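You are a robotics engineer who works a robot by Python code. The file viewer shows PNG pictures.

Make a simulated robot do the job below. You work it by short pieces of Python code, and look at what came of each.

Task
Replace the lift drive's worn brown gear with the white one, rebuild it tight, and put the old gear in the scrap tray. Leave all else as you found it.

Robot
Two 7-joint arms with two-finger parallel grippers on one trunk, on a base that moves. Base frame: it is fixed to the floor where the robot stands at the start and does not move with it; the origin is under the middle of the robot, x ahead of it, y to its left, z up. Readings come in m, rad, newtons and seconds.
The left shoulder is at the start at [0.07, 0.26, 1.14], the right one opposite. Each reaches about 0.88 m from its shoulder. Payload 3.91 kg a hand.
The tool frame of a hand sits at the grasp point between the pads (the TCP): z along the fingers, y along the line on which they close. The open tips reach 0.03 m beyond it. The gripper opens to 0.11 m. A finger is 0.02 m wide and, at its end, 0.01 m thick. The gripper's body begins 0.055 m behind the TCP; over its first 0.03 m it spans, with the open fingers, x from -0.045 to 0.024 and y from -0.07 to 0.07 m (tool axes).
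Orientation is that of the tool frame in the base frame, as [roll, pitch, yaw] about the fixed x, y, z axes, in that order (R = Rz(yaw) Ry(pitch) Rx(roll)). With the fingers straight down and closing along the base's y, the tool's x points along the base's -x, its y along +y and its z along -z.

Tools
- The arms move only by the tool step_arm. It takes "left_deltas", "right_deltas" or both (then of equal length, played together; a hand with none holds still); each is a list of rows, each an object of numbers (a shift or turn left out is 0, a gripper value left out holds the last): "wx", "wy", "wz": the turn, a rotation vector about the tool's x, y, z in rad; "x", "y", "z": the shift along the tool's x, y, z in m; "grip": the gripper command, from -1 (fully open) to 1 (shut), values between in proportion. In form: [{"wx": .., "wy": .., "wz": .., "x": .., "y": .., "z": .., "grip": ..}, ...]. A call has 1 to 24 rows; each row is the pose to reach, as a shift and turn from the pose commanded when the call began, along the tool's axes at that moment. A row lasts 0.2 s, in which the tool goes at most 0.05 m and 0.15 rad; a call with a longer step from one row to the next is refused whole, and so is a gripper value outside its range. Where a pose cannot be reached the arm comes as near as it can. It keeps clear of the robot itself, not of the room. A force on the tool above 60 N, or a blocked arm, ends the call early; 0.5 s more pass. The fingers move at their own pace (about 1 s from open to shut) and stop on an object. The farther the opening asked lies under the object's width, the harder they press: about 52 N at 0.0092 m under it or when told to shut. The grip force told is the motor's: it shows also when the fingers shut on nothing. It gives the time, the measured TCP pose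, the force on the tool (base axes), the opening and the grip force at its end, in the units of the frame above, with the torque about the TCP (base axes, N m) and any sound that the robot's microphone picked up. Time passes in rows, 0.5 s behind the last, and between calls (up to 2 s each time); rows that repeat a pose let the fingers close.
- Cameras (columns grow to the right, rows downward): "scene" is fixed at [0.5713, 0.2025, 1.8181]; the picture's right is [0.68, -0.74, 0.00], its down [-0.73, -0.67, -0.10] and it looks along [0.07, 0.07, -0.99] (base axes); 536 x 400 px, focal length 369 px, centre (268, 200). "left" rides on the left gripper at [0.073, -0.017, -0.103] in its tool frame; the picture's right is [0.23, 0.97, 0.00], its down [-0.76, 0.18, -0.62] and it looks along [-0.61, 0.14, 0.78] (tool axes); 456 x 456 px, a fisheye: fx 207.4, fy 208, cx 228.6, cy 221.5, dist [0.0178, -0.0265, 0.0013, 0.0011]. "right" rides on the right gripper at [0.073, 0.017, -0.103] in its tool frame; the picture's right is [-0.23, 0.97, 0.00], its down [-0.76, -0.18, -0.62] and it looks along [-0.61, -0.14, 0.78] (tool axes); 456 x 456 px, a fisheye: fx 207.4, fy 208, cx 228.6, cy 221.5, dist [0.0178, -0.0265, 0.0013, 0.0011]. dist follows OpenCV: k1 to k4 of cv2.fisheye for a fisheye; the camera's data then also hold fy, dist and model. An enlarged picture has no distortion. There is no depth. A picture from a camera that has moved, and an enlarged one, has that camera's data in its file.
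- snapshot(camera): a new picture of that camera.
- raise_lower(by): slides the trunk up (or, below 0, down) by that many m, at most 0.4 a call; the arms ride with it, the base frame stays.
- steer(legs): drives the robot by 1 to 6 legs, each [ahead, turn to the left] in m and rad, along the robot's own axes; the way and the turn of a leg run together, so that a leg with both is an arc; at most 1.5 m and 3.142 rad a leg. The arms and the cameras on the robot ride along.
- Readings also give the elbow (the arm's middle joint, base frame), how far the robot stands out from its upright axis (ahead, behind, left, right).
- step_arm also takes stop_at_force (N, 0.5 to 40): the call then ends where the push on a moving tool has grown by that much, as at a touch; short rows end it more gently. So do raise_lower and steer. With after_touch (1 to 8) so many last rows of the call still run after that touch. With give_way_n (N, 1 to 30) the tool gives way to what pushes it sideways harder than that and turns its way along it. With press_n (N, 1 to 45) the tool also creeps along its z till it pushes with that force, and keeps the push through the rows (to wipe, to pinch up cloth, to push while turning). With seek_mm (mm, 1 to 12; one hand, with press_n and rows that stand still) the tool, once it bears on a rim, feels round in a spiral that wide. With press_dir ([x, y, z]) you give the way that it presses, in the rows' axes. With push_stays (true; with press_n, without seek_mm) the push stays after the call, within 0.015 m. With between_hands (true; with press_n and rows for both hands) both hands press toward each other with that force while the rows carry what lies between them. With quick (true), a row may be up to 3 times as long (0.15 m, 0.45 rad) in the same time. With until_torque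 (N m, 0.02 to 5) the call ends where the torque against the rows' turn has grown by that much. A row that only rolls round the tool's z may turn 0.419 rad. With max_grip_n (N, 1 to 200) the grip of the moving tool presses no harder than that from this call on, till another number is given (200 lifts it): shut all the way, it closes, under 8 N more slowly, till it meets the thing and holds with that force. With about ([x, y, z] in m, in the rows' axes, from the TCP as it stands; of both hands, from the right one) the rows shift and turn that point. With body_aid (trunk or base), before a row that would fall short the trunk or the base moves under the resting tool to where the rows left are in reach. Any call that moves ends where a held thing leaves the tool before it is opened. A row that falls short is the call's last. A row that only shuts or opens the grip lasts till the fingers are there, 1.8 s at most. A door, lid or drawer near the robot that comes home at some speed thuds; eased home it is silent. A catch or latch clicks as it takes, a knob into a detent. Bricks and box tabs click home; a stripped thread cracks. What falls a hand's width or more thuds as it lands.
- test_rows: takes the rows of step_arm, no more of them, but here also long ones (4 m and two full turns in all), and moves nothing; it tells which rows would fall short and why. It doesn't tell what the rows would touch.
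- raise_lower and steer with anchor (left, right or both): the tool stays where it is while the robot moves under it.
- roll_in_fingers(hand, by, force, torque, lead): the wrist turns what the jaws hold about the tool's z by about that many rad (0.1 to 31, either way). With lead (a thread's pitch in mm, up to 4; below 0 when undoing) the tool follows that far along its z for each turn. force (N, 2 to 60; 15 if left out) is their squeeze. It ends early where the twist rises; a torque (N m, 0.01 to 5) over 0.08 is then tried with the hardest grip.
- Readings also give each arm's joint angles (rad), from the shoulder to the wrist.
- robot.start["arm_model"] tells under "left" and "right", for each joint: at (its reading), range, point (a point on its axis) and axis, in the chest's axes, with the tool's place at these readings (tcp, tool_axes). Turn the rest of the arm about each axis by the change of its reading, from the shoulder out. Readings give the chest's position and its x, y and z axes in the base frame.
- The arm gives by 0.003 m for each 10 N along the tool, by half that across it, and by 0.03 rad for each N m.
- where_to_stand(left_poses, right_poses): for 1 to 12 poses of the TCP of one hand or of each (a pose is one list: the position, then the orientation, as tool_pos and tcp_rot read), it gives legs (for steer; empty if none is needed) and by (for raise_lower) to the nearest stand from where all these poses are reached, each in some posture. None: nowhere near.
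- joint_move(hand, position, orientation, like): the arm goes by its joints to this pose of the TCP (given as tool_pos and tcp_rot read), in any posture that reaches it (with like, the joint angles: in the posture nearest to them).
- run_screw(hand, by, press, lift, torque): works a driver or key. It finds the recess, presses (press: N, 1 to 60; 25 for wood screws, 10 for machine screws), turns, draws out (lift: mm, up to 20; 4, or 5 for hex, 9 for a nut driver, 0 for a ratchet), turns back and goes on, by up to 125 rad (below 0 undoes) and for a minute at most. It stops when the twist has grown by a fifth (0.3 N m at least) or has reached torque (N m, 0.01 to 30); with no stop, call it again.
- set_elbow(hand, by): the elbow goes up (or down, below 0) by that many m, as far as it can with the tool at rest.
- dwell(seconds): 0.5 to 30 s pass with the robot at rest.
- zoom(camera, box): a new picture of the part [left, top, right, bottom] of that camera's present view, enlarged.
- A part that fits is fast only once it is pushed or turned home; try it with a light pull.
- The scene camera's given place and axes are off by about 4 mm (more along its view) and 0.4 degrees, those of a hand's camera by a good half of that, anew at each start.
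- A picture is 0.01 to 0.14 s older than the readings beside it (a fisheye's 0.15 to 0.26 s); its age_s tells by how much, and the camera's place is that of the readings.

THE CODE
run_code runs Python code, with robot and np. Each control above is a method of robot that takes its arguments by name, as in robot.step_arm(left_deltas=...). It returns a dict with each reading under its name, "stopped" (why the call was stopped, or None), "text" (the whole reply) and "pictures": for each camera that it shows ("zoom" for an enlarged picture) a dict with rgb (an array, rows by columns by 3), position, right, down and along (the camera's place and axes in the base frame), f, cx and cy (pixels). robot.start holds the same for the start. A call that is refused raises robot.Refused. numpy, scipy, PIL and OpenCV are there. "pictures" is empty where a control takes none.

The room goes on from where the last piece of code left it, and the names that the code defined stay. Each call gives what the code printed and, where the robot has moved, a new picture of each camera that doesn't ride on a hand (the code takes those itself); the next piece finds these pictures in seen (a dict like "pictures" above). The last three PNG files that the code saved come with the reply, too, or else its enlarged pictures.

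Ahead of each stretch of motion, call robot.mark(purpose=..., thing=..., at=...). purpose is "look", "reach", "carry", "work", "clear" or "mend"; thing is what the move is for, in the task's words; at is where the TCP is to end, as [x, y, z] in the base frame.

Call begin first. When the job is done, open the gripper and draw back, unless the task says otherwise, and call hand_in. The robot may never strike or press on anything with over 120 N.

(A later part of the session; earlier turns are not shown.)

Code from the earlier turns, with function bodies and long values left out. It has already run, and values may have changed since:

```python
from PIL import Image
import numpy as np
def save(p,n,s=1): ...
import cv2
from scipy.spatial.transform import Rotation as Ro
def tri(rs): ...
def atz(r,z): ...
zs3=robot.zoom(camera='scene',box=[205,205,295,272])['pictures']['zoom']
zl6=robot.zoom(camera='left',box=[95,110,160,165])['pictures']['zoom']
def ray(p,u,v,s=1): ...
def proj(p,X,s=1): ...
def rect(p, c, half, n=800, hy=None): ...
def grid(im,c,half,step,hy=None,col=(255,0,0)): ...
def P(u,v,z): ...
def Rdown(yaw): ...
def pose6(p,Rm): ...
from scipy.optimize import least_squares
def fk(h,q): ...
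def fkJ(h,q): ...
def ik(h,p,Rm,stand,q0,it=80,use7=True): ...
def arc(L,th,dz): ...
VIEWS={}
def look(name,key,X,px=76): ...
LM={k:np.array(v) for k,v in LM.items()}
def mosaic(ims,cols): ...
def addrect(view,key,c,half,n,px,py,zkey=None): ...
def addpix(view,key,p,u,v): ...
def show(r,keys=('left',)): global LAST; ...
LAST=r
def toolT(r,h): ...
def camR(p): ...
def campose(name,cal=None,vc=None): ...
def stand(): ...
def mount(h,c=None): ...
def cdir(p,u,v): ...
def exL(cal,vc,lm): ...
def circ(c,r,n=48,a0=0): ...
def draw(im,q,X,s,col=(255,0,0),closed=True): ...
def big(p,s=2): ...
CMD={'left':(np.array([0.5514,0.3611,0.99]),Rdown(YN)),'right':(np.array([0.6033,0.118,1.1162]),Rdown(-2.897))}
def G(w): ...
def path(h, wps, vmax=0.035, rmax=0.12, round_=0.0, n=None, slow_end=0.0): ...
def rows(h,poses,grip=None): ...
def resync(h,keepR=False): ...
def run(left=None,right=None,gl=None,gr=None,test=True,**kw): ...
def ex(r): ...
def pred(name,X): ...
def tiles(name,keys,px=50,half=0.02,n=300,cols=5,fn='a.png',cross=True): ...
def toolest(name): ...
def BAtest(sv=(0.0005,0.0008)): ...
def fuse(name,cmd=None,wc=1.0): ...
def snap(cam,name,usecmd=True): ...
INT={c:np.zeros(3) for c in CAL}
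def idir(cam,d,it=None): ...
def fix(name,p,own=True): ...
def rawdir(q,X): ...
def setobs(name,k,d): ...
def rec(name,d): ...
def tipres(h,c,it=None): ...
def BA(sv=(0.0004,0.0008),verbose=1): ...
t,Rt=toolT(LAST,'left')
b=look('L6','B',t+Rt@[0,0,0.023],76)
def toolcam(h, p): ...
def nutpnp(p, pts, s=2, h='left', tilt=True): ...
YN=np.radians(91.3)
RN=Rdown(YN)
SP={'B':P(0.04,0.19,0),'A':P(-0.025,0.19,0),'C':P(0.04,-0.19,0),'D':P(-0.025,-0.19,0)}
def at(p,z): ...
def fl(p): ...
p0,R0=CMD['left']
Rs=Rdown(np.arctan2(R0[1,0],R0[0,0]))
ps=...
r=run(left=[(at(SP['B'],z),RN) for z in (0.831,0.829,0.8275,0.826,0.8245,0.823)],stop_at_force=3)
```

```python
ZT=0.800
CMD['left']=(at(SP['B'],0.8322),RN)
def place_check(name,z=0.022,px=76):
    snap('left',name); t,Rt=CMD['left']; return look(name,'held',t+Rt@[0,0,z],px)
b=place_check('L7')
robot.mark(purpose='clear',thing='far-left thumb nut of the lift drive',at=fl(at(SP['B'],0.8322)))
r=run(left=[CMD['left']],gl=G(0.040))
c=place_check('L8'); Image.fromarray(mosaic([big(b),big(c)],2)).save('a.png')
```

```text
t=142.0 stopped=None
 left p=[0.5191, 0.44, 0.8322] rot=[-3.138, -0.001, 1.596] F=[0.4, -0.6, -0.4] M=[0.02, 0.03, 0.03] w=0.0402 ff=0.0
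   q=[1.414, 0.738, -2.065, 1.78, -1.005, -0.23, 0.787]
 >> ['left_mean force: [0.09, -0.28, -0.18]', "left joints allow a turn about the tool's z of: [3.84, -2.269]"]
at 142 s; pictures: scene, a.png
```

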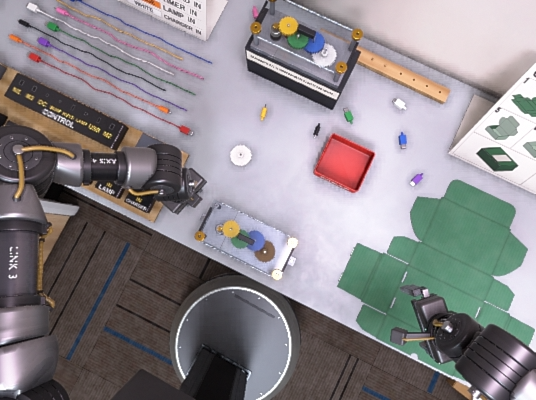

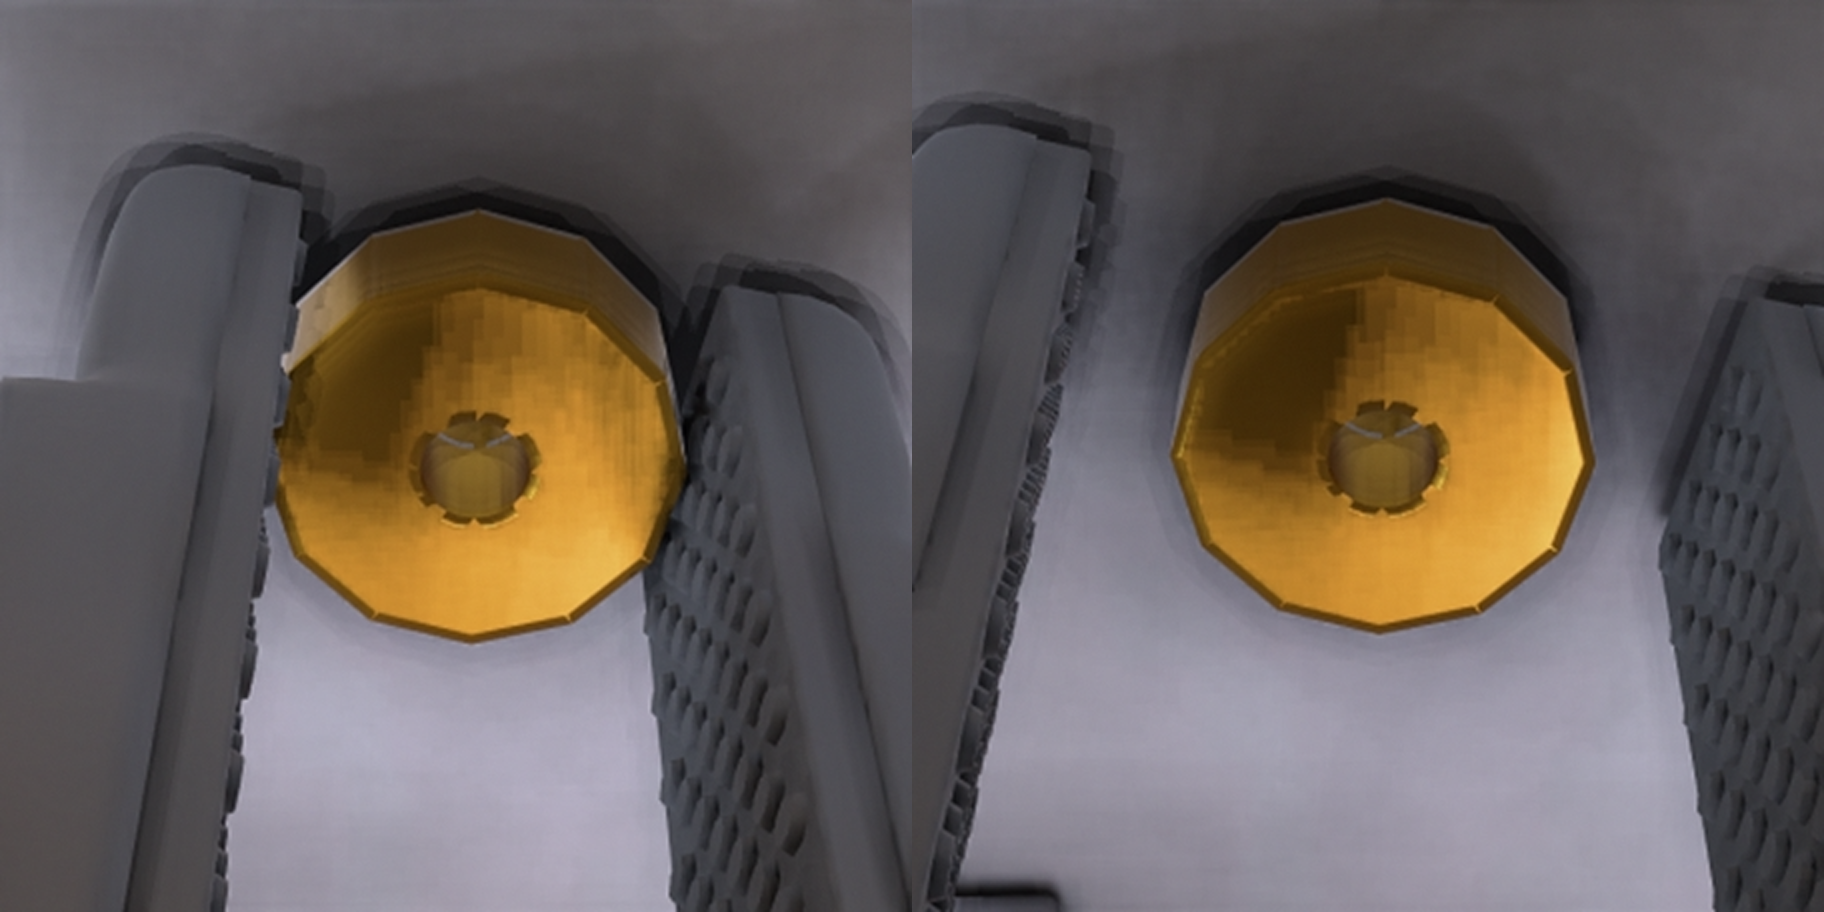

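```python
from scipy.ndimage import map_coordinates, gaussian_filter
from scipy.spatial import ConvexHull
def nutmodel(x,th=0.0092):
    a=x[3]+np.arange(12)*np.pi/6; M=np.stack([0.013*np.cos(a),0.013*np.sin(a),0*a],1)
    return np.vstack([M,M+[0,0,th]])@Ro.from_rotvec([x[4],x[5],0]).as_matrix().T+x[:3]
def nutfit(p,x0=(0,0,0.023,-0.26,0,0),h='left',tilt=False,fn='a.png'):
    q=toolcam(h,p); rgb=p['rgb'].astype(float); Y=gaussian_filter((rgb[...,0]-rgb[...,2])/(rgb[...,0]+25),0.7)
    x=np.array(x0,float)
    m=(Y>0.22).astype('u1'); m=cv2.morphologyEx(m,cv2.MORPH_CLOSE,np.ones((5,5))); m=cv2.morphologyEx(m,cv2.MORPH_OPEN,np.ones((5,5)))
    for W in (22,14,8,5,3,3):
        uv=proj(q,nutmodel(x)); hv=ConvexHull(uv).vertices; c=uv.mean(0); S=[]
        for i,j in zip(hv,np.roll(hv,-1)):
            e=uv[j]-uv[i]; L=np.linalg.norm(e); nn=np.array([e[1],-e[0]])/L; nn*=np.sign(nn@(uv[i]-c))
            for t in np.linspace(0.12,0.88,max(2,int(L/5))):
                b=uv[i]+t*e; ss=np.arange(-W,W+.01,0.25); pr=map_coordinates(Y,[b[1]+ss*nn[1]-.5,b[0]+ss*nn[0]-.5],order=1,mode='nearest'); g=-np.gradient(pr); k=g.argmax()
                if g[k]>0.012 and 0<k<len(ss)-1: S.append((i,j,*(b+ss[k]*nn)))
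        S=np.array(S); I=S[:,0].astype(int); J=S[:,1].astype(int)
        def f(x):
            uv=proj(q,nutmodel(x)); e=uv[J]-uv[I]; d=S[:,2:]-uv[I]
            return np.r_[(e[:,0]*d[:,1]-e[:,1]*d[:,0])/np.linalg.norm(e,axis=1),x[4:]*(30 if tilt else 1e4)]
        r=least_squares(f,x,x_scale=[1e-3]*3+[.01]*3,loss='cauchy',f_scale=max(0.5,W/6)); x=r.x
    print('nut in tool',np.round(x[:3]*1e3,2),'spin',np.degrees(x[3]).round(1),'tilt',np.degrees(x[4:]).round(1),'med px',np.median(np.abs(r.fun)).round(2),len(S))
    im=big(p,1.5); M=nutmodel(x); draw(im,q,M[:12],1.5); draw(im,q,M[12:],1.5,(0,0,255))
    if fn: Image.fromarray(im).save(fn)
    return x
for v,k in (('L3','B'),('L5','B'),('L6','B'),('L7','held'),('L8','held')): x=nutfit(VIEWS[v]['z'][k],fn=None)
NP={'B':CMD['left'][0]+CMD['left'][1]@x[:3]}; print(NP)
robot.mark(purpose='reach',thing='near-left thumb nut of the lift drive',at=fl(at(LM['A'],0.906)))
ps=path('left',[(at(SP['B'],0.925),RN),(at(LM['A'],0.94),RN),(at(LM['A'],0.906),RN)],round_=0.012,slow_end=1)
r=run(left=ps); b=place_check('L9'); x=nutfit(b)
look('L9','full',LM['B'],76); save(VIEWS['L9']['full'],'b.png',2); save(VIEWS['L9']['z']['full'],'c.png',2)
```

```text
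nut in tool [-0.85  0.63 23.72] spin -15.2 tilt [-0.  0.] med px 0.48 121
nut in tool [-0.83  0.39 22.23] spin -12.3 tilt [0. 0.] med px 0.26 121
nut in tool [-2.41  0.44 22.46] spin -12.1 tilt [0. 0.] med px 0.42 118
nut in tool [-2.55  0.47 22.62] spin -11.8 tilt [0. 0.] med px 0.25 115
nut in tool [-2.49  0.24 22.09] spin -11.9 tilt [0. 0.] med px 0.27 124
{'B': array([0.5184, 0.4371, 0.8101])}
t=144.4 stopped=None
 left p=[0.4628, 0.34, 0.9069] rot=[3.141, -0.002, 1.597] F=[-0.1, -0.4, 0.2] M=[0.03, 0.02, 0.0] w=0.0402 ff=0.0
   q=[1.518, 0.613, -2.005, 2.232, -1.222, -0.316, 1.354]
 >> ["left joints allow a turn about the tool's z of: [4.363, -1.571]"]
nut in tool [-1.04 -0.53 26.2 ] spin -14.9 tilt [0. 0.] med px 0.25 123
at 144 s; pictures: scene, a.png, b.png, c.png
```

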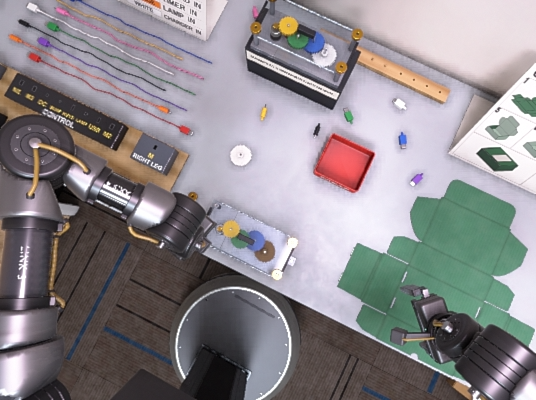

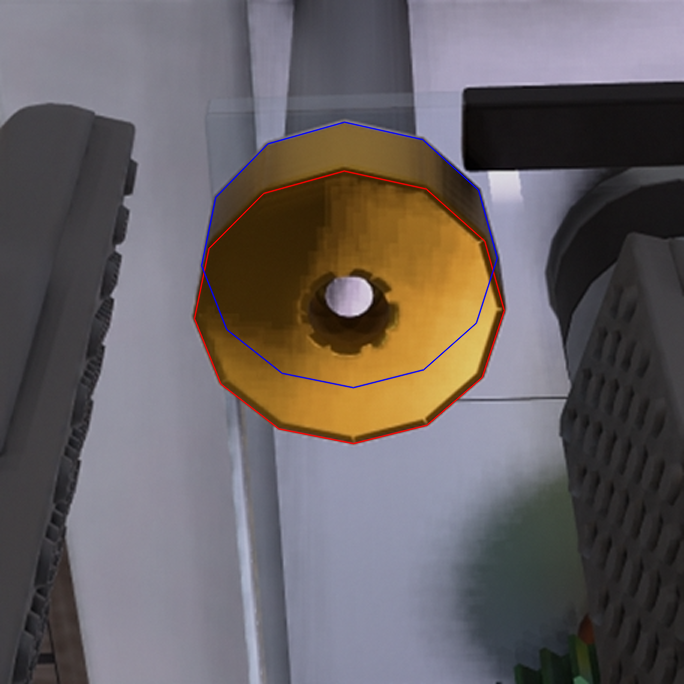

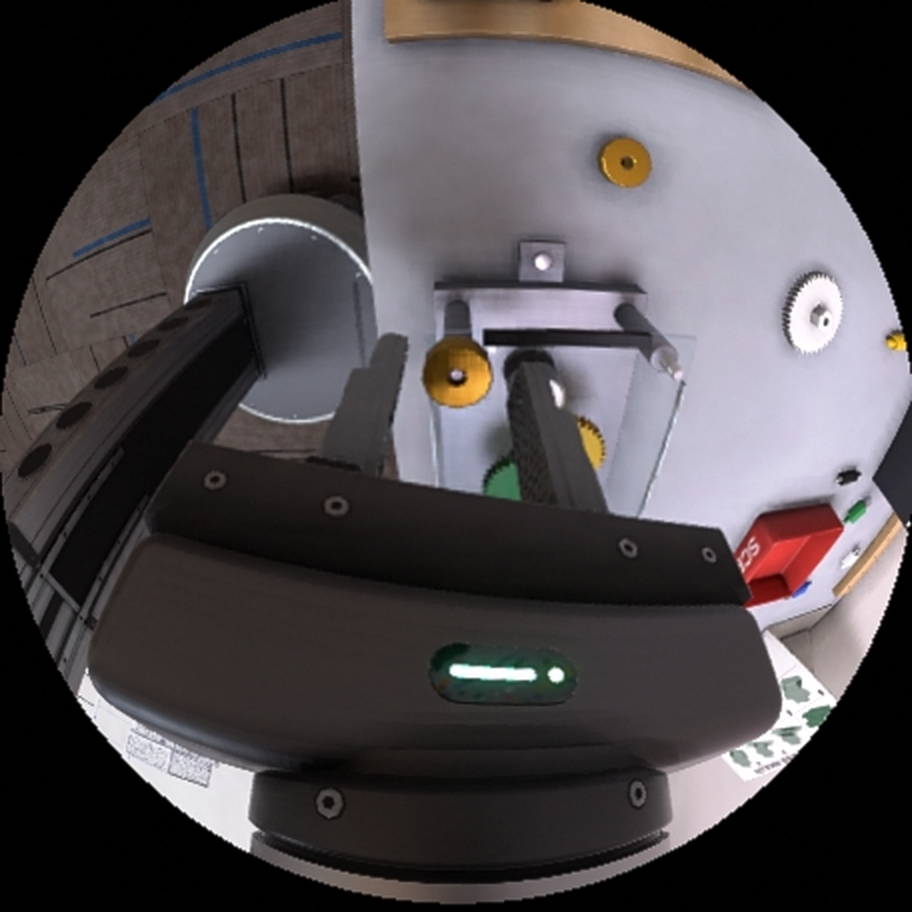

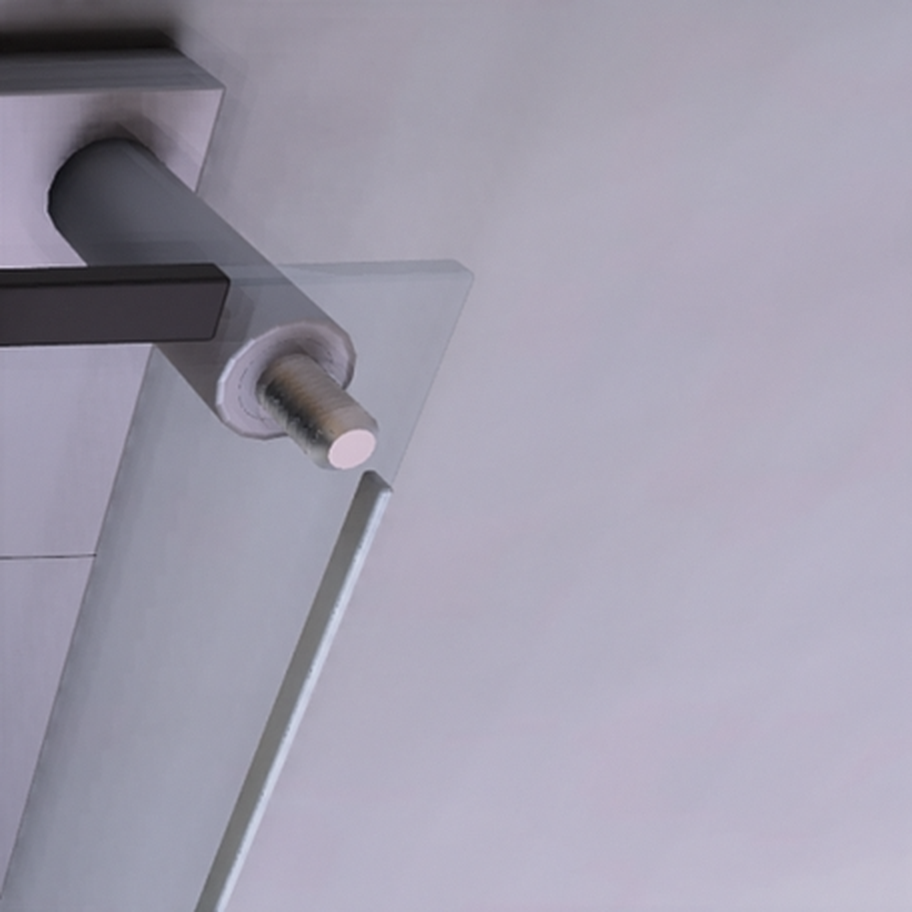

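```python
robot.mark(purpose='work',thing='near-left thumb nut of the lift drive',at=fl(at(LM['A'],0.905)))
p1=CMD['left'][0]+RN@np.array([-0.0005,-0.0005,0.0015])
r=run(left=[(p1,RN)]*3,gl=1.0,max_grip_n=30)
for a in (0.02,0.04,0.07,0.12,0.2):
    r=robot.step_arm(left_deltas=rows('left',[(p1,Rdown(YN+a))])); CMD['left']=(p1,Rdown(YN+a)); LAST=r
    print(a,r['left_tcp_rot'],r['left_moment'],r['left_contact_force'],r['left_finger_force'],r['left_grip_width'])
```

```text
t=145.9 stopped=None
 left p=[0.4619, 0.3398, 0.9061] rot=[-3.141, -0.002, 1.595] F=[-1.0, -0.6, 0.6] M=[-0.02, 0.04, -0.01] w=0.0239 ff=30.7
   q=[1.515, 0.613, -2.005, 2.234, -1.222, -0.318, 1.356]
 >> ['left_mean force: [-0.69, -0.09, -0.19]', "left joints allow a turn about the tool's z of: [4.363, -1.571]"]
0.02 [-3.141, -0.002, 1.607] [-0.04, -0.01, -0.08] [1.0, -1.8, 0.0] 30.1 0.0239
0.04 [-3.139, 0.0, 1.628] [0.05, 0.0, -0.08] [0.8, -0.3, 3.9] 29.4 0.0239
0.07 [-3.141, -0.004, 1.66] [-0.03, -0.02, -0.1] [1.3, 1.5, 2.7] 29.6 0.0239
0.12 [-3.139, -0.003, 1.715] [0.02, -0.03, -0.04] [-0.5, 0.3, 4.0] 29.8 0.0241
0.2 [-3.142, 0.0, 1.792] [0.01, 0.01, -0.06] [1.9, -0.7, 2.8] 29.8 0.0241
at 149 s; pictures: scene
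```

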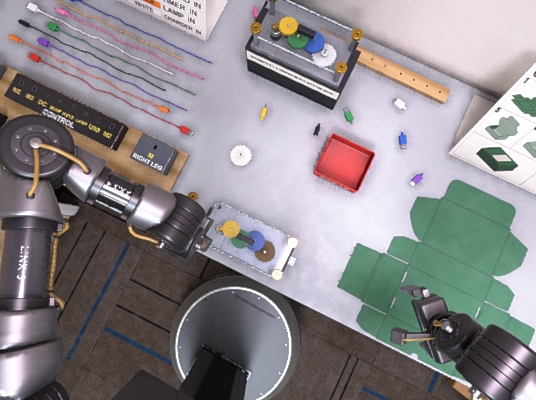

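```python
def undo(maxcalls=3):
    tot=0
    for i in range(maxcalls):
        r=robot.roll_in_fingers(hand='left',by=-31,force=15,lead=-1.0); show(r); ex(r); resync('left')
        tot+=r['fingers rolled']
        if r['stopped'] or tot<-33: break
    print('total',tot); return r
r=undo(2)
b=place_check('L10'); x=nutfit(b)
```

```text
t=218.3 stopped=None
 left p=[0.4629, 0.3397, 0.9077] rot=[-3.14, -0.004, 2.841] F=[-0.2, 0.1, 0.3] M=[0.04, 0.0, -0.01] w=0.0385 ff=0.1
   q=[1.328, 0.661, -1.71, 2.232, -1.459, -0.326, 2.59]
 >> ['left_mean force: [-0.11, 0.16, 0.25]', 'fingers rolled: -16.755', 'strokes: 6']
t=261.7 stopped=it has come off its thread and is still held
 left p=[0.4623, 0.3413, 0.9151] rot=[-3.13, -0.007, 2.843] F=[0.3, -1.0, -0.7] M=[0.0, 0.0, 0.01] w=0.0237 ff=14.4
   q=[1.419, 0.658, -1.815, 2.244, -1.374, -0.293, 2.601]
 >> ['fingers rolled: -9.425', 'strokes: 4', 'stopped: it has come off its thread and is still held']
total -26.18
nut in tool [-1.96  0.43 23.17] spin -21.8 tilt [-0.  0.] med px 0.24 99
at 262 s; pictures: scene, a.png
```

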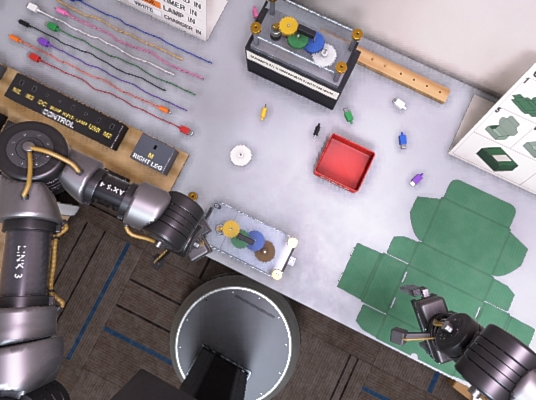

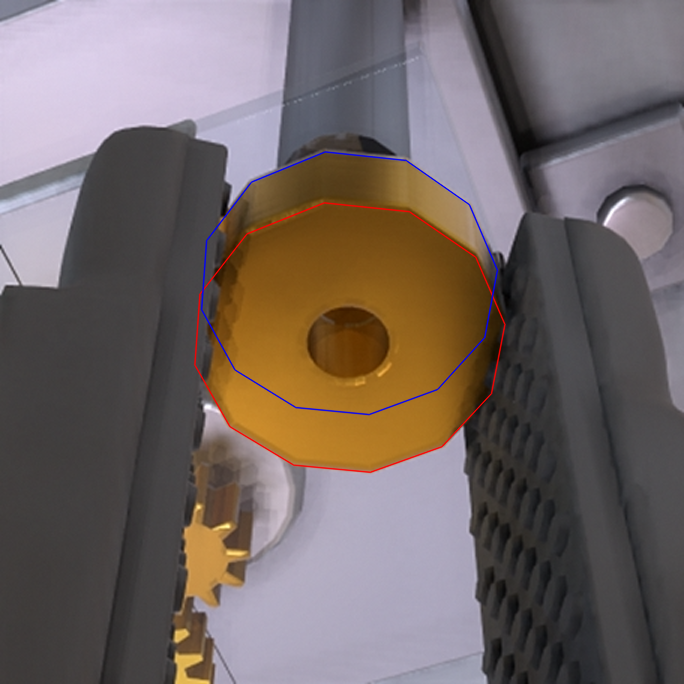

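```python
ZT=0.8003
NAMES={'A':'near-left','B':'far-left','C':'far-right','D':'near-right'}
def nutname(k): return NAMES[k]+' thumb nut of the lift drive'
def laynut(k,x,vn):
    zc=ZT+0.0096+x[2]
    robot.mark(purpose='carry',thing=nutname(k),at=fl(at(SP[k],zc)))
    p0,R0=CMD['left']; y0=np.arctan2(R0[1,0],R0[0,0])%(2*np.pi)
    ps=path('left',[(p0+[0,0,0.022],Rdown(y0)),(at(SP[k],0.925),Rdown(YN+0.2*(y0-YN))),(at(SP[k],zc+0.002),RN)],round_=0.01,slow_end=1,rmax=0.14)
    run(left=ps)
    r=run(left=[(at(SP[k],zc+d),RN) for d in (0.0005,-0.001,-0.0025)],stop_at_force=3)
    if r['stopped']: CMD['left']=(at(SP[k],r['left_tool_pos'][2]),RN)
    robot.mark(purpose='clear',thing=nutname(k),at=fl(CMD['left'][0]))
    run(left=[CMD['left']],gl=G(0.040))
    x=nutfit(place_check(vn),x0=x,fn='b.png'); NP[k]=CMD['left'][0]+CMD['left'][1]@x[:3]; NS[k]=x[3]; print(NP[k])
NS={'B':np.radians(-11.9)}
laynut('A',x,'L11')
robot.mark(purpose='reach',thing=nutname('C'),at=fl(at(LM['C'],0.905)))
ps=path('left',[(at(SP['A'],0.945),RN),(at(LM['C'],0.945),RN),(at(LM['C'],0.905),RN)],round_=0.015,slow_end=1)
r=run(left=ps); b=place_check('L12'); x=nutfit(b); save(VIEWS['L12']['full'],'c.png',2)
```

```text
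t=264.8 stopped=None
 left p=[0.4567, 0.4203, 0.8336] rot=[3.141, -0.002, 1.598] F=[0.0, 0.8, 0.7] M=[-0.02, -0.01, 0.0] w=0.0235 ff=29.4
   q=[1.372, 0.815, -2.054, 2.012, -1.042, -0.382, 0.909]
 >> ["left joints allow a turn about the tool's z of: [4.014, -2.094]"]
t=265.9 stopped=stopped in row 3 (left hand): the force on the tool changed by as much as was asked; the commanded pose now lies on the row's line, as far along as the tool got
 left p=[0.4569, 0.42, 0.8335] rot=[-3.14, -0.004, 1.596] F=[0.7, 0.0, 0.5] M=[0.01, -0.02, 0.02] w=0.0235 ff=29.6
   q=[1.372, 0.813, -2.054, 2.011, -1.044, -0.38, 0.909]
 >> ["left joints allow a turn about the tool's z of: [4.014, -2.094]", "stopped in row 3 (left hand): the force on the tool changed by as much as was asked; the commanded pose now lies on the row's line, as far along as the tool got"]
t=266.4 stopped=None
 left p=[0.4571, 0.4202, 0.8334] rot=[-3.14, -0.004, 1.596] F=[0.1, -0.3, 1.1] M=[-0.02, -0.02, 0.04] w=0.0405 ff=0.0
   q=[1.372, 0.813, -2.054, 2.011, -1.044, -0.38, 0.909]
 >> ['left_mean force: [-0.27, -0.19, 0.18]', "left joints allow a turn about the tool's z of: [4.014, -2.094]"]
nut in tool [-2.05  0.3  23.05] spin -22.2 tilt [-0.  0.] med px 0.26 121
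[0.456  0.4193 0.8105]
t=270.2 stopped=None
 left p=[0.6094, 0.1565, 0.9044] rot=[-3.14, -0.004, 1.596] F=[-1.1, -0.1, -0.4] M=[-0.02, 0.01, -0.02] w=0.0405 ff=0.1
   q=[1.548, 0.019, -1.969, 1.604, -1.176, -0.035, 1.363]
 >> ["left joints allow a turn about the tool's z of: [4.538, -1.745]"]
nut in tool [-0.66  0.56 23.75] spin -15.1 tilt [-0.  0.] med px 0.24 123
at 270 s; pictures: scene, b.png, a.png, c.png
```

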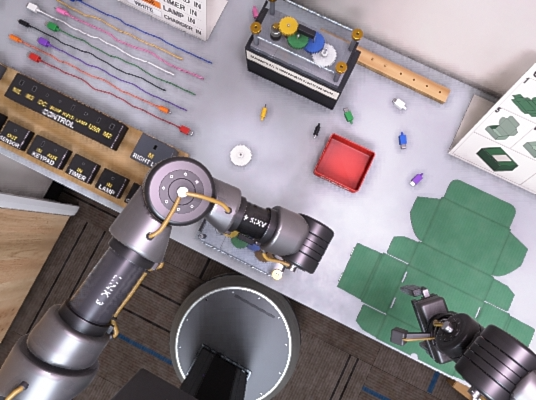

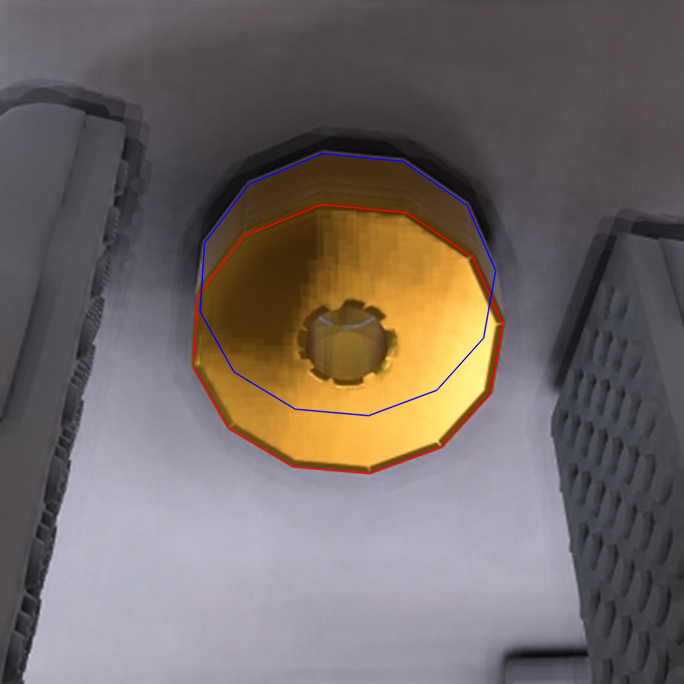

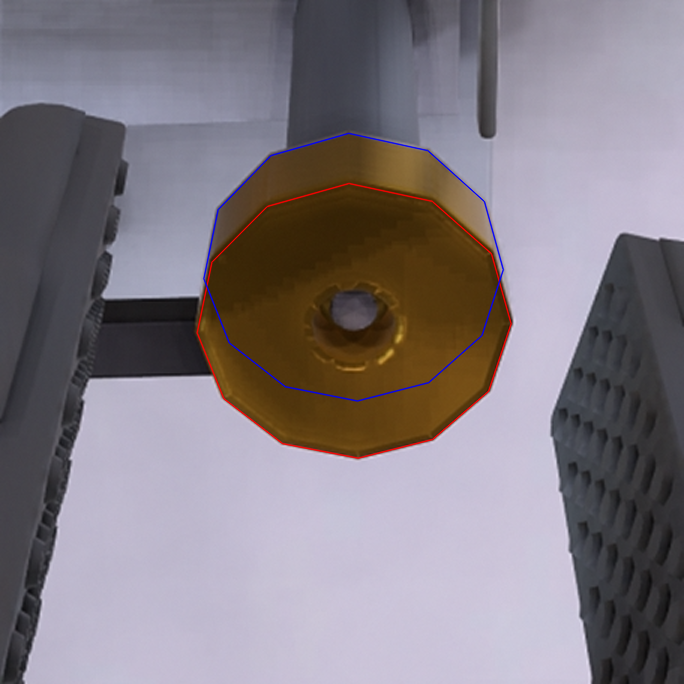

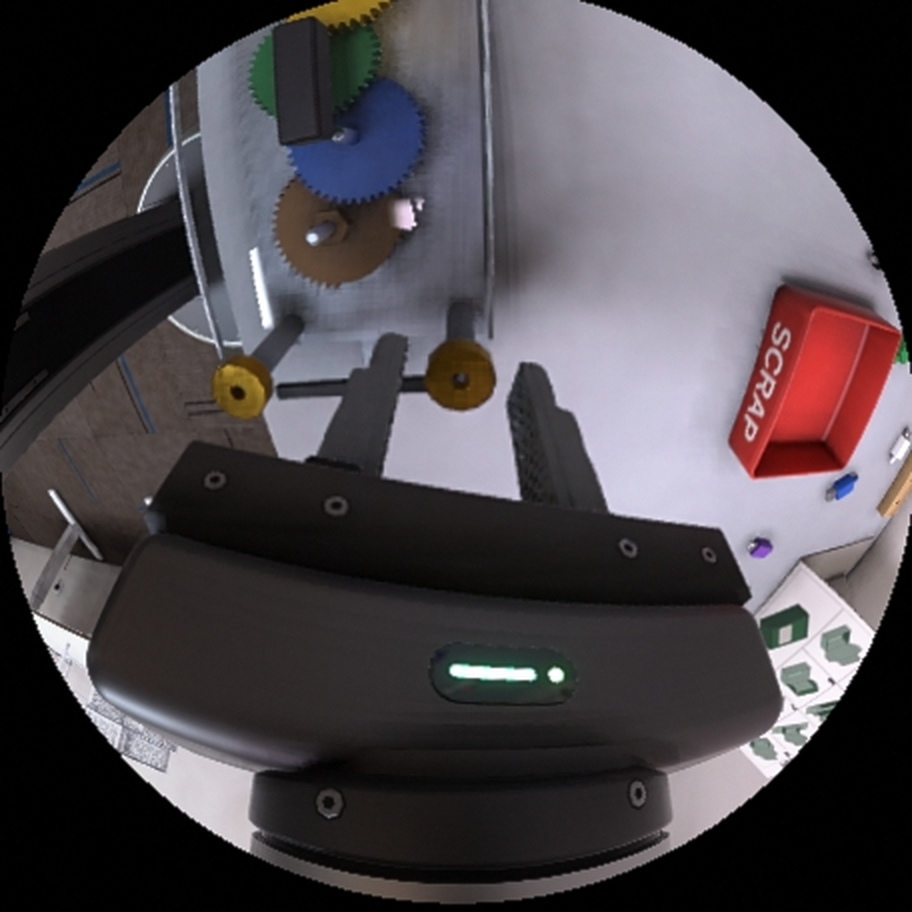

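```python
def obs_tool(name,k,p,X): setobs(name,k,rawdir(toolcam(VIEWS[name]['cam'],p),X))
obs_tool('L12','C',b,x[:3]); xC=x.copy()
obs_tool('L9','A',VIEWS['L9']['z']['held'],np.array([-1.04,-0.53,26.2])*1e-3)
tiles('L12',['D','sbr','sbl'],60,n=400,fn='b.png')
robot.mark(purpose='work',thing=nutname('C'),at=fl(at(LM['C'],0.905)))
p1=CMD['left'][0]+RN@np.array([x[0],x[1],0.0005])
r=run(left=[(p1,RN)],gl=1.0,max_grip_n=15)
r=undo(2)
b=place_check('L13'); x=nutfit(b)
```

```text
t=271.5 stopped=None
 left p=[0.6093, 0.1552, 0.9031] rot=[-3.138, -0.004, 1.597] F=[-1.6, 0.1, 0.2] M=[-0.03, 0.05, -0.02] w=0.0245 ff=13.0
   q=[1.546, 0.014, -1.969, 1.597, -1.176, -0.031, 1.36]
 >> ["left joints allow a turn about the tool's z of: [4.538, -1.745]"]
t=341.8 stopped=None
 left p=[0.6088, 0.1592, 0.9056] rot=[-3.129, -0.004, 3.001] F=[-0.1, 0.1, -0.7] M=[0.02, -0.01, 0.04] w=0.0386 ff=0.1
   q=[1.353, 0.075, -1.641, 1.548, -1.47, -0.206, 2.653]
 >> ['left_mean force: [-0.26, 0.09, -0.04]', 'fingers rolled: -17.104', 'strokes: 6']
t=385.5 stopped=it has come off its thread and is still held
 left p=[0.6078, 0.1589, 0.9122] rot=[-3.131, -0.005, 3.011] F=[-0.2, -0.5, -0.5] M=[-0.01, -0.03, 0.0] w=0.0237 ff=14.3
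   q=[1.436, 0.068, -1.742, 1.583, -1.384, -0.129, 2.712]
 >> ['fingers rolled: -9.425', 'strokes: 4', 'stopped: it has come off its thread and is still held']
total -26.529
nut in tool [-1.48  0.47 21.28] spin -21.6 tilt [0. 0.] med px 0.29 102
at 386 s; pictures: scene, b.png, a.png
```

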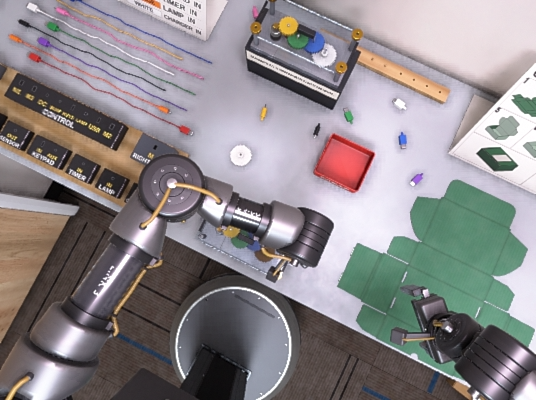

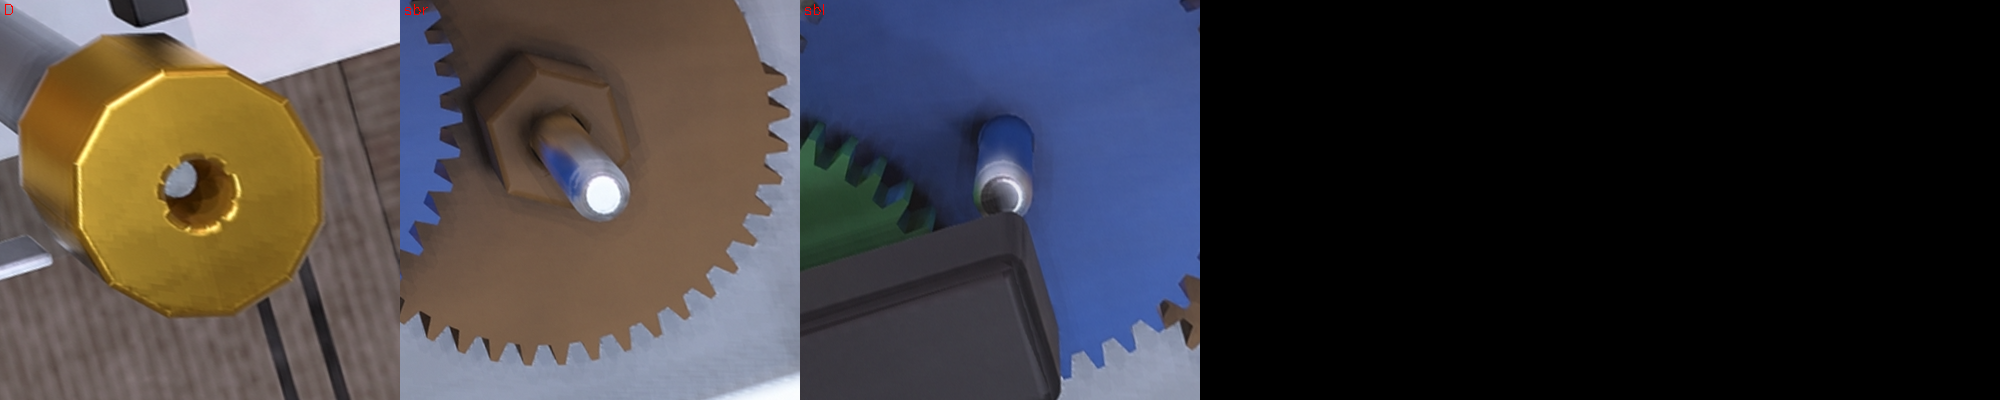

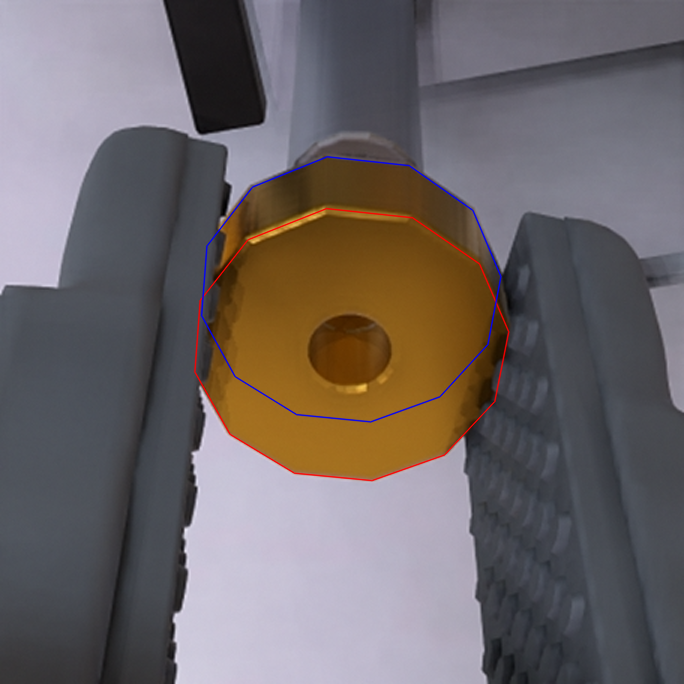

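```python
rec('L12',{'D':(199,193),'sbr':(603,195),'sbl':(1002,196)})
laynut('C',x,'L14')
robot.mark(purpose='reach',thing=nutname('D'),at=fl(at(LM['D'],0.9055)))
ps=path('left',[(at(SP['C'],0.925),RN),(at(LM['D'],0.94),RN),(at(LM['D'],0.9055),RN)],round_=0.012,slow_end=1)
r=run(left=ps); b=place_check('L15'); x=nutfit(b); obs_tool('L15','D',b,x[:3]); tiles('L15',['sbr','sbl','sgr'],60,n=400,fn='c.png')
```

```text
t=389.0 stopped=None
 left p=[0.6267, 0.0752, 0.8343] rot=[3.139, 0.0, 1.597] F=[-0.2, 0.1, 0.0] M=[-0.01, 0.03, 0.01] w=0.0237 ff=13.7
   q=[1.428, -0.255, -2.126, 1.232, -1.037, 0.03, 1.316]
 >> ["left joints allow a turn about the tool's z of: [1.92, -1.92]"]
t=390.1 stopped=stopped in row 3 (left hand): the force on the tool changed by as much as was asked; the commanded pose now lies on the row's line, as far along as the tool got
 left p=[0.6256, 0.075, 0.8313] rot=[3.139, 0.0, 1.597] F=[-0.7, 0.5, 0.2] M=[0.02, -0.03, 0.0] w=0.0237 ff=14.1
   q=[1.422, -0.255, -2.128, 1.229, -1.035, 0.028, 1.316]
 >> ["left joints allow a turn about the tool's z of: [1.92, -1.92]", "stopped in row 3 (left hand): the force on the tool changed by as much as was asked; the commanded pose now lies on the row's line, as far along as the tool got"]
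t=390.9 stopped=None
 left p=[0.6258, 0.0749, 0.8311] rot=[3.139, 0.0, 1.597] F=[0.0, -0.9, 0.0] M=[0.02, 0.03, -0.01] w=0.0403 ff=0.0
   q=[1.421, -0.257, -2.128, 1.227, -1.035, 0.028, 1.314]
 >> ['left_mean force: [0.35, -0.42, 0.03]', "left joints allow a turn about the tool's z of: [1.92, -1.92]"]
nut in tool [-1.36  0.31 20.95] spin -21.9 tilt [-0.  0.] med px 0.27 118
[0.6251 0.0735 0.8103]
t=393.5 stopped=None
 left p=[0.525, 0.1299, 0.9062] rot=[3.139, 0.0, 1.599] F=[0.9, 0.1, -0.5] M=[-0.02, -0.02, -0.01] w=0.0403 ff=0.0
   q=[1.548, -0.021, -1.993, 1.902, -1.176, -0.159, 1.681]
 >> ["left joints allow a turn about the tool's z of: [4.887, -1.396]"]
nut in tool [ 1.02 -0.66 25.13] spin -15.1 tilt [-0.  0.] med px 0.25 121
at 394 s; pictures: scene, b.png, a.png, c.png
```

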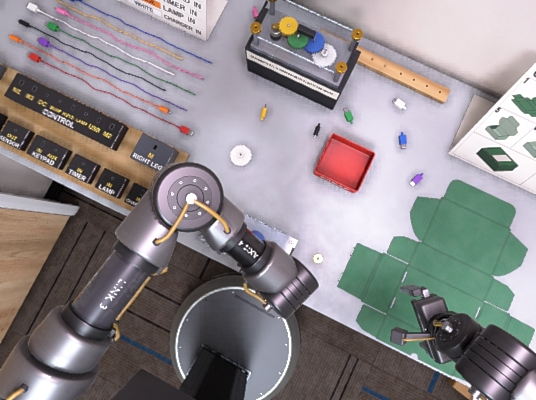

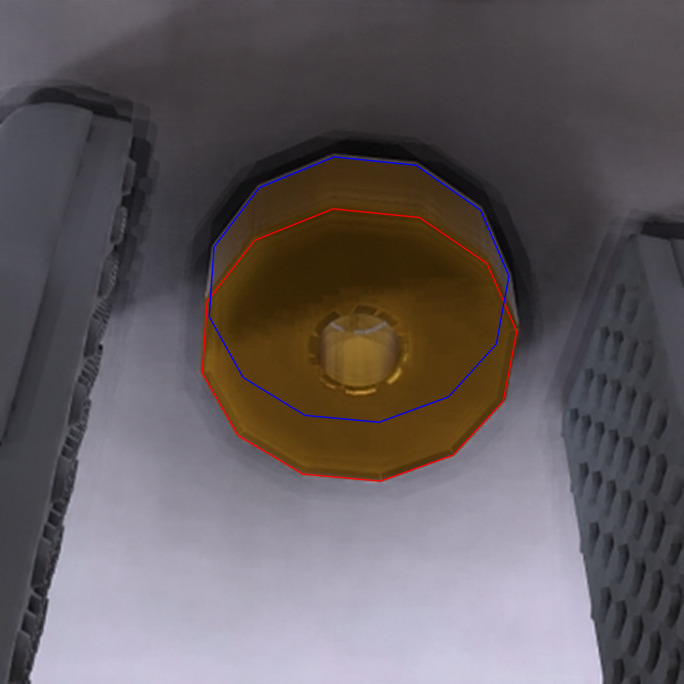

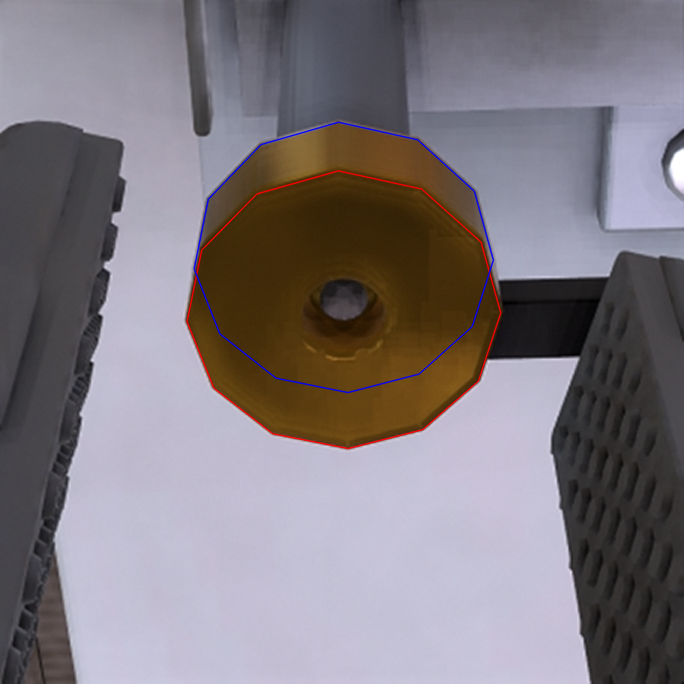

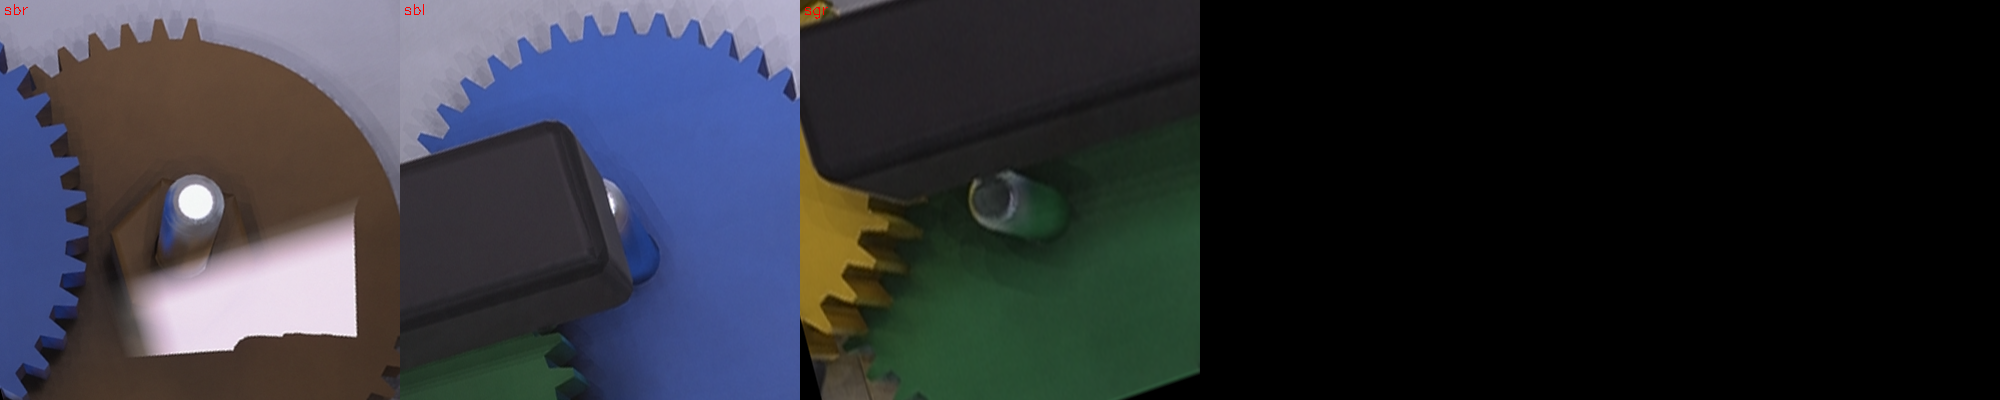

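```python
rec('L15',{'sbr':(196,201),'sgr':(994,198)})
for n in ('L9','L12','L15'): fuse(n,VIEWS[n]['cmd'][0],wc=0.25)
LM0={k:v.copy() for k,v in LM.items()}
look('L15','handle',[0.535,0.248,0.885],120); look('L15','sC',[0.608,0.157,0.879],60)
_run=run
def blend(h,k=0.5):
    t,Rm=toolT(LAST,h); p,R0=CMD[h]; CMD[h]=(p+k*(t-p),Ro.from_rotvec(k*Ro.from_matrix(Rm@R0.T).as_rotvec()).as_matrix()@R0)
def snap(cam,name,usecmd=True):
    r=robot.snapshot(camera=cam); p=dict(r['pictures'][cam]); VIEWS[name]={'cam':cam,'full':p,'z':{},'rd':LAST}
    if cam!='scene': VIEWS[name]['cmd']=CMD[cam]; fuse(name,CMD[cam][0] if usecmd else None,wc=0.25)
    return p
robot.mark(purpose='work',thing=nutname('D'),at=fl(at(LM['D'],0.905)))
p1=CMD['left'][0]+RN@np.array([x[0],x[1],0.0012])
r=run(left=[(p1,RN)],gl=1.0,max_grip_n=15)
r=undo(2)
b=place_check('L16'); x=nutfit(b)
BA()
```

```text
t=394.8 stopped=None
 left p=[0.5238, 0.1324, 0.9053] rot=[3.139, 0.0, 1.597] F=[0.1, 0.7, -0.3] M=[-0.01, 0.08, -0.05] w=0.0246 ff=11.3
   q=[1.546, -0.017, -1.995, 1.908, -1.176, -0.161, 1.681]
 >> ["left joints allow a turn about the tool's z of: [4.887, -1.396]"]
t=464.8 stopped=None
 left p=[0.5237, 0.1315, 0.9093] rot=[3.137, -0.002, 2.652] F=[-0.3, -0.8, -0.5] M=[0.02, 0.0, -0.03] w=0.0385 ff=0.1
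   q=[1.382, 0.038, -1.738, 1.89, -1.468, -0.234, 2.695]
 >> ['left_mean force: [-0.21, -0.03, 0.11]', 'fingers rolled: -16.755', 'strokes: 6']
t=535.4 stopped=it has come off its thread and is still held
 left p=[0.5229, 0.1337, 0.9168] rot=[-3.132, -0.001, 2.497] F=[0.3, -0.1, -0.6] M=[0.0, -0.02, 0.0] w=0.0236 ff=13.9
   q=[1.482, 0.03, -1.85, 1.92, -1.328, -0.175, 2.564]
 >> ['fingers rolled: -15.533', 'strokes: 6', 'stopped: it has come off its thread and is still held']
total -32.288
nut in tool [-1.75  0.48 25.53] spin -22.1 tilt [-0.  0.] med px 0.39 102
rms mm 0.106 []
left [-0.61  1.66 -2.15 -4.28 -0.41 -2.18] +- [0.31 0.4  0.74 1.62 1.35 1.21] [-0.0019  0.0003 -0.0014]
right [ 0.14 -4.74  0.75  0.7   4.49  4.2 ] +- [0.89 0.74 1.07 2.23 1.53 1.34] [-0.0065  0.0011 -0.0009]
scene [-5.86 -0.78  1.73  5.97 -2.8  -1.06] +- [3.12 2.17 3.22 3.72 4.94 1.7 ] [-0.0029  0.006  -0.0029]
A [0.4624 0.3394 0.8823] [0.29 0.32 0.68]
B [0.547  0.3645 0.8822] [0.29 0.31 0.68]
C [0.6088 0.1571 0.8822] [0.37 0.44 0.68]
D [0.5242 0.1321 0.8821] [0.37 0.45 0.67]
sbl [0.5471 0.2312 0.8617] [0.31 0.37 0.69]
sbr [0.5446 0.1923 0.8616] [0.32 0.39 0.69]
sgr [0.5246 0.2611 0.8616] [0.29 0.35 0.69]
sye [0.5281 0.2959 0.8616] [0.28 0.33 0.69]
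wh [0.6934 0.4209 0.815 ] [0.45 0.43 0.84]
at 535 s; pictures: scene, a.png
```

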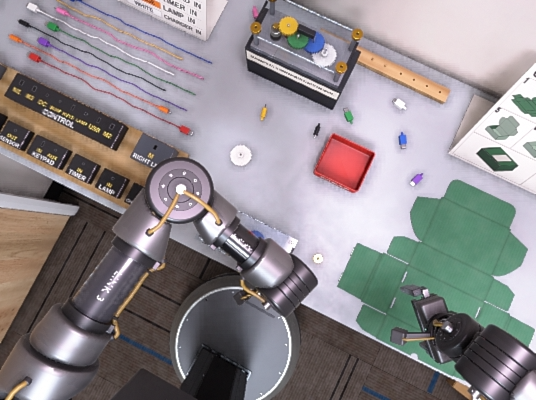

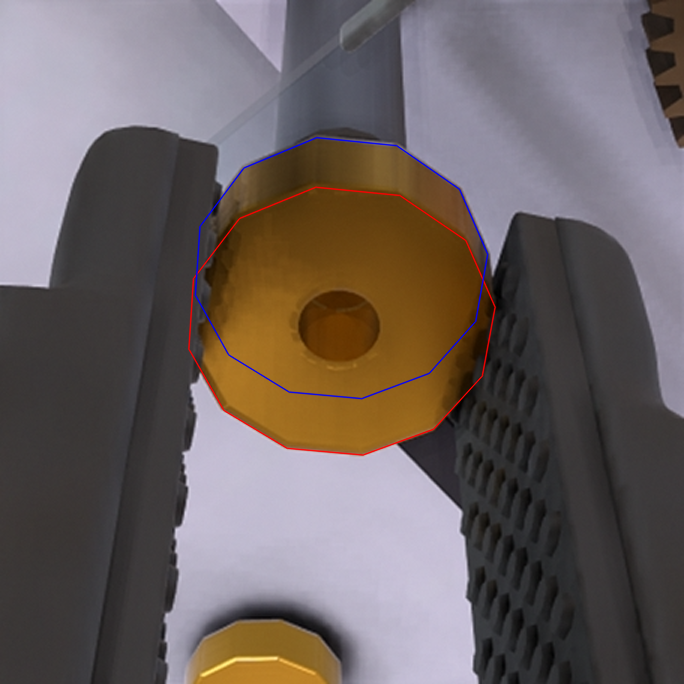

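```python
laynut('D',x,'L17')
c=np.array([0.535,0.248,0.888])
ims=[]
for v,p in (('L15',VIEWS['L15']['z']['handle']),('L0',zl6),('S0',zs3),('R1',VIEWS['R1']['z']['sgr']),('L1',VIEWS['L1']['z']['sgr']),('R0',VIEWS['R0']['z']['sgr'])):
    ims.append(grid(rect(fix(v,p),c,0.03,500),c,0.03,0.01))
Image.fromarray(mosaic(ims,3)).save('a.png')
```

```text
t=538.3 stopped=None
 left p=[0.5631, 0.0579, 0.8376] rot=[3.14, -0.001, 1.598] F=[-0.8, -0.6, -0.4] M=[0.0, 0.0, -0.02] w=0.0236 ff=14.2
   q=[1.424, -0.237, -2.072, 1.485, -1.094, -0.105, 1.518]
 >> ["left joints allow a turn about the tool's z of: [4.712, -1.571]"]
t=539.5 stopped=stopped in row 3 (left hand): the force on the tool changed by as much as was asked; the commanded pose now lies on the row's line, as far along as the tool got
 left p=[0.5636, 0.0555, 0.8353] rot=[3.141, -0.001, 1.598] F=[-0.5, 0.3, 0.0] M=[0.02, 0.01, 0.03] w=0.0236 ff=14.6
   q=[1.419, -0.241, -2.073, 1.478, -1.094, -0.105, 1.515]
 >> ["left joints allow a turn about the tool's z of: [4.712, -1.571]", "stopped in row 3 (left hand): the force on the tool changed by as much as was asked; the commanded pose now lies on the row's line, as far along as the tool got"]
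t=540.0 stopped=None
 left p=[0.5639, 0.0554, 0.8351] rot=[3.141, -0.001, 1.598] F=[0.0, 0.0, 0.1] M=[0.0, 0.0, 0.0] w=0.0405 ff=0.2
   q=[1.419, -0.241, -2.075, 1.477, -1.094, -0.105, 1.515]
 >> ['left_mean force: [-0.03, 0.26, 0.25]', "left joints allow a turn about the tool's z of: [4.712, -1.571]"]
nut in tool [-1.74  0.26 25.49] spin -22.1 tilt [0. 0.] med px 0.26 115
[0.5626 0.0549 0.8098]
at 540 s; pictures: scene, b.png, a.png
```

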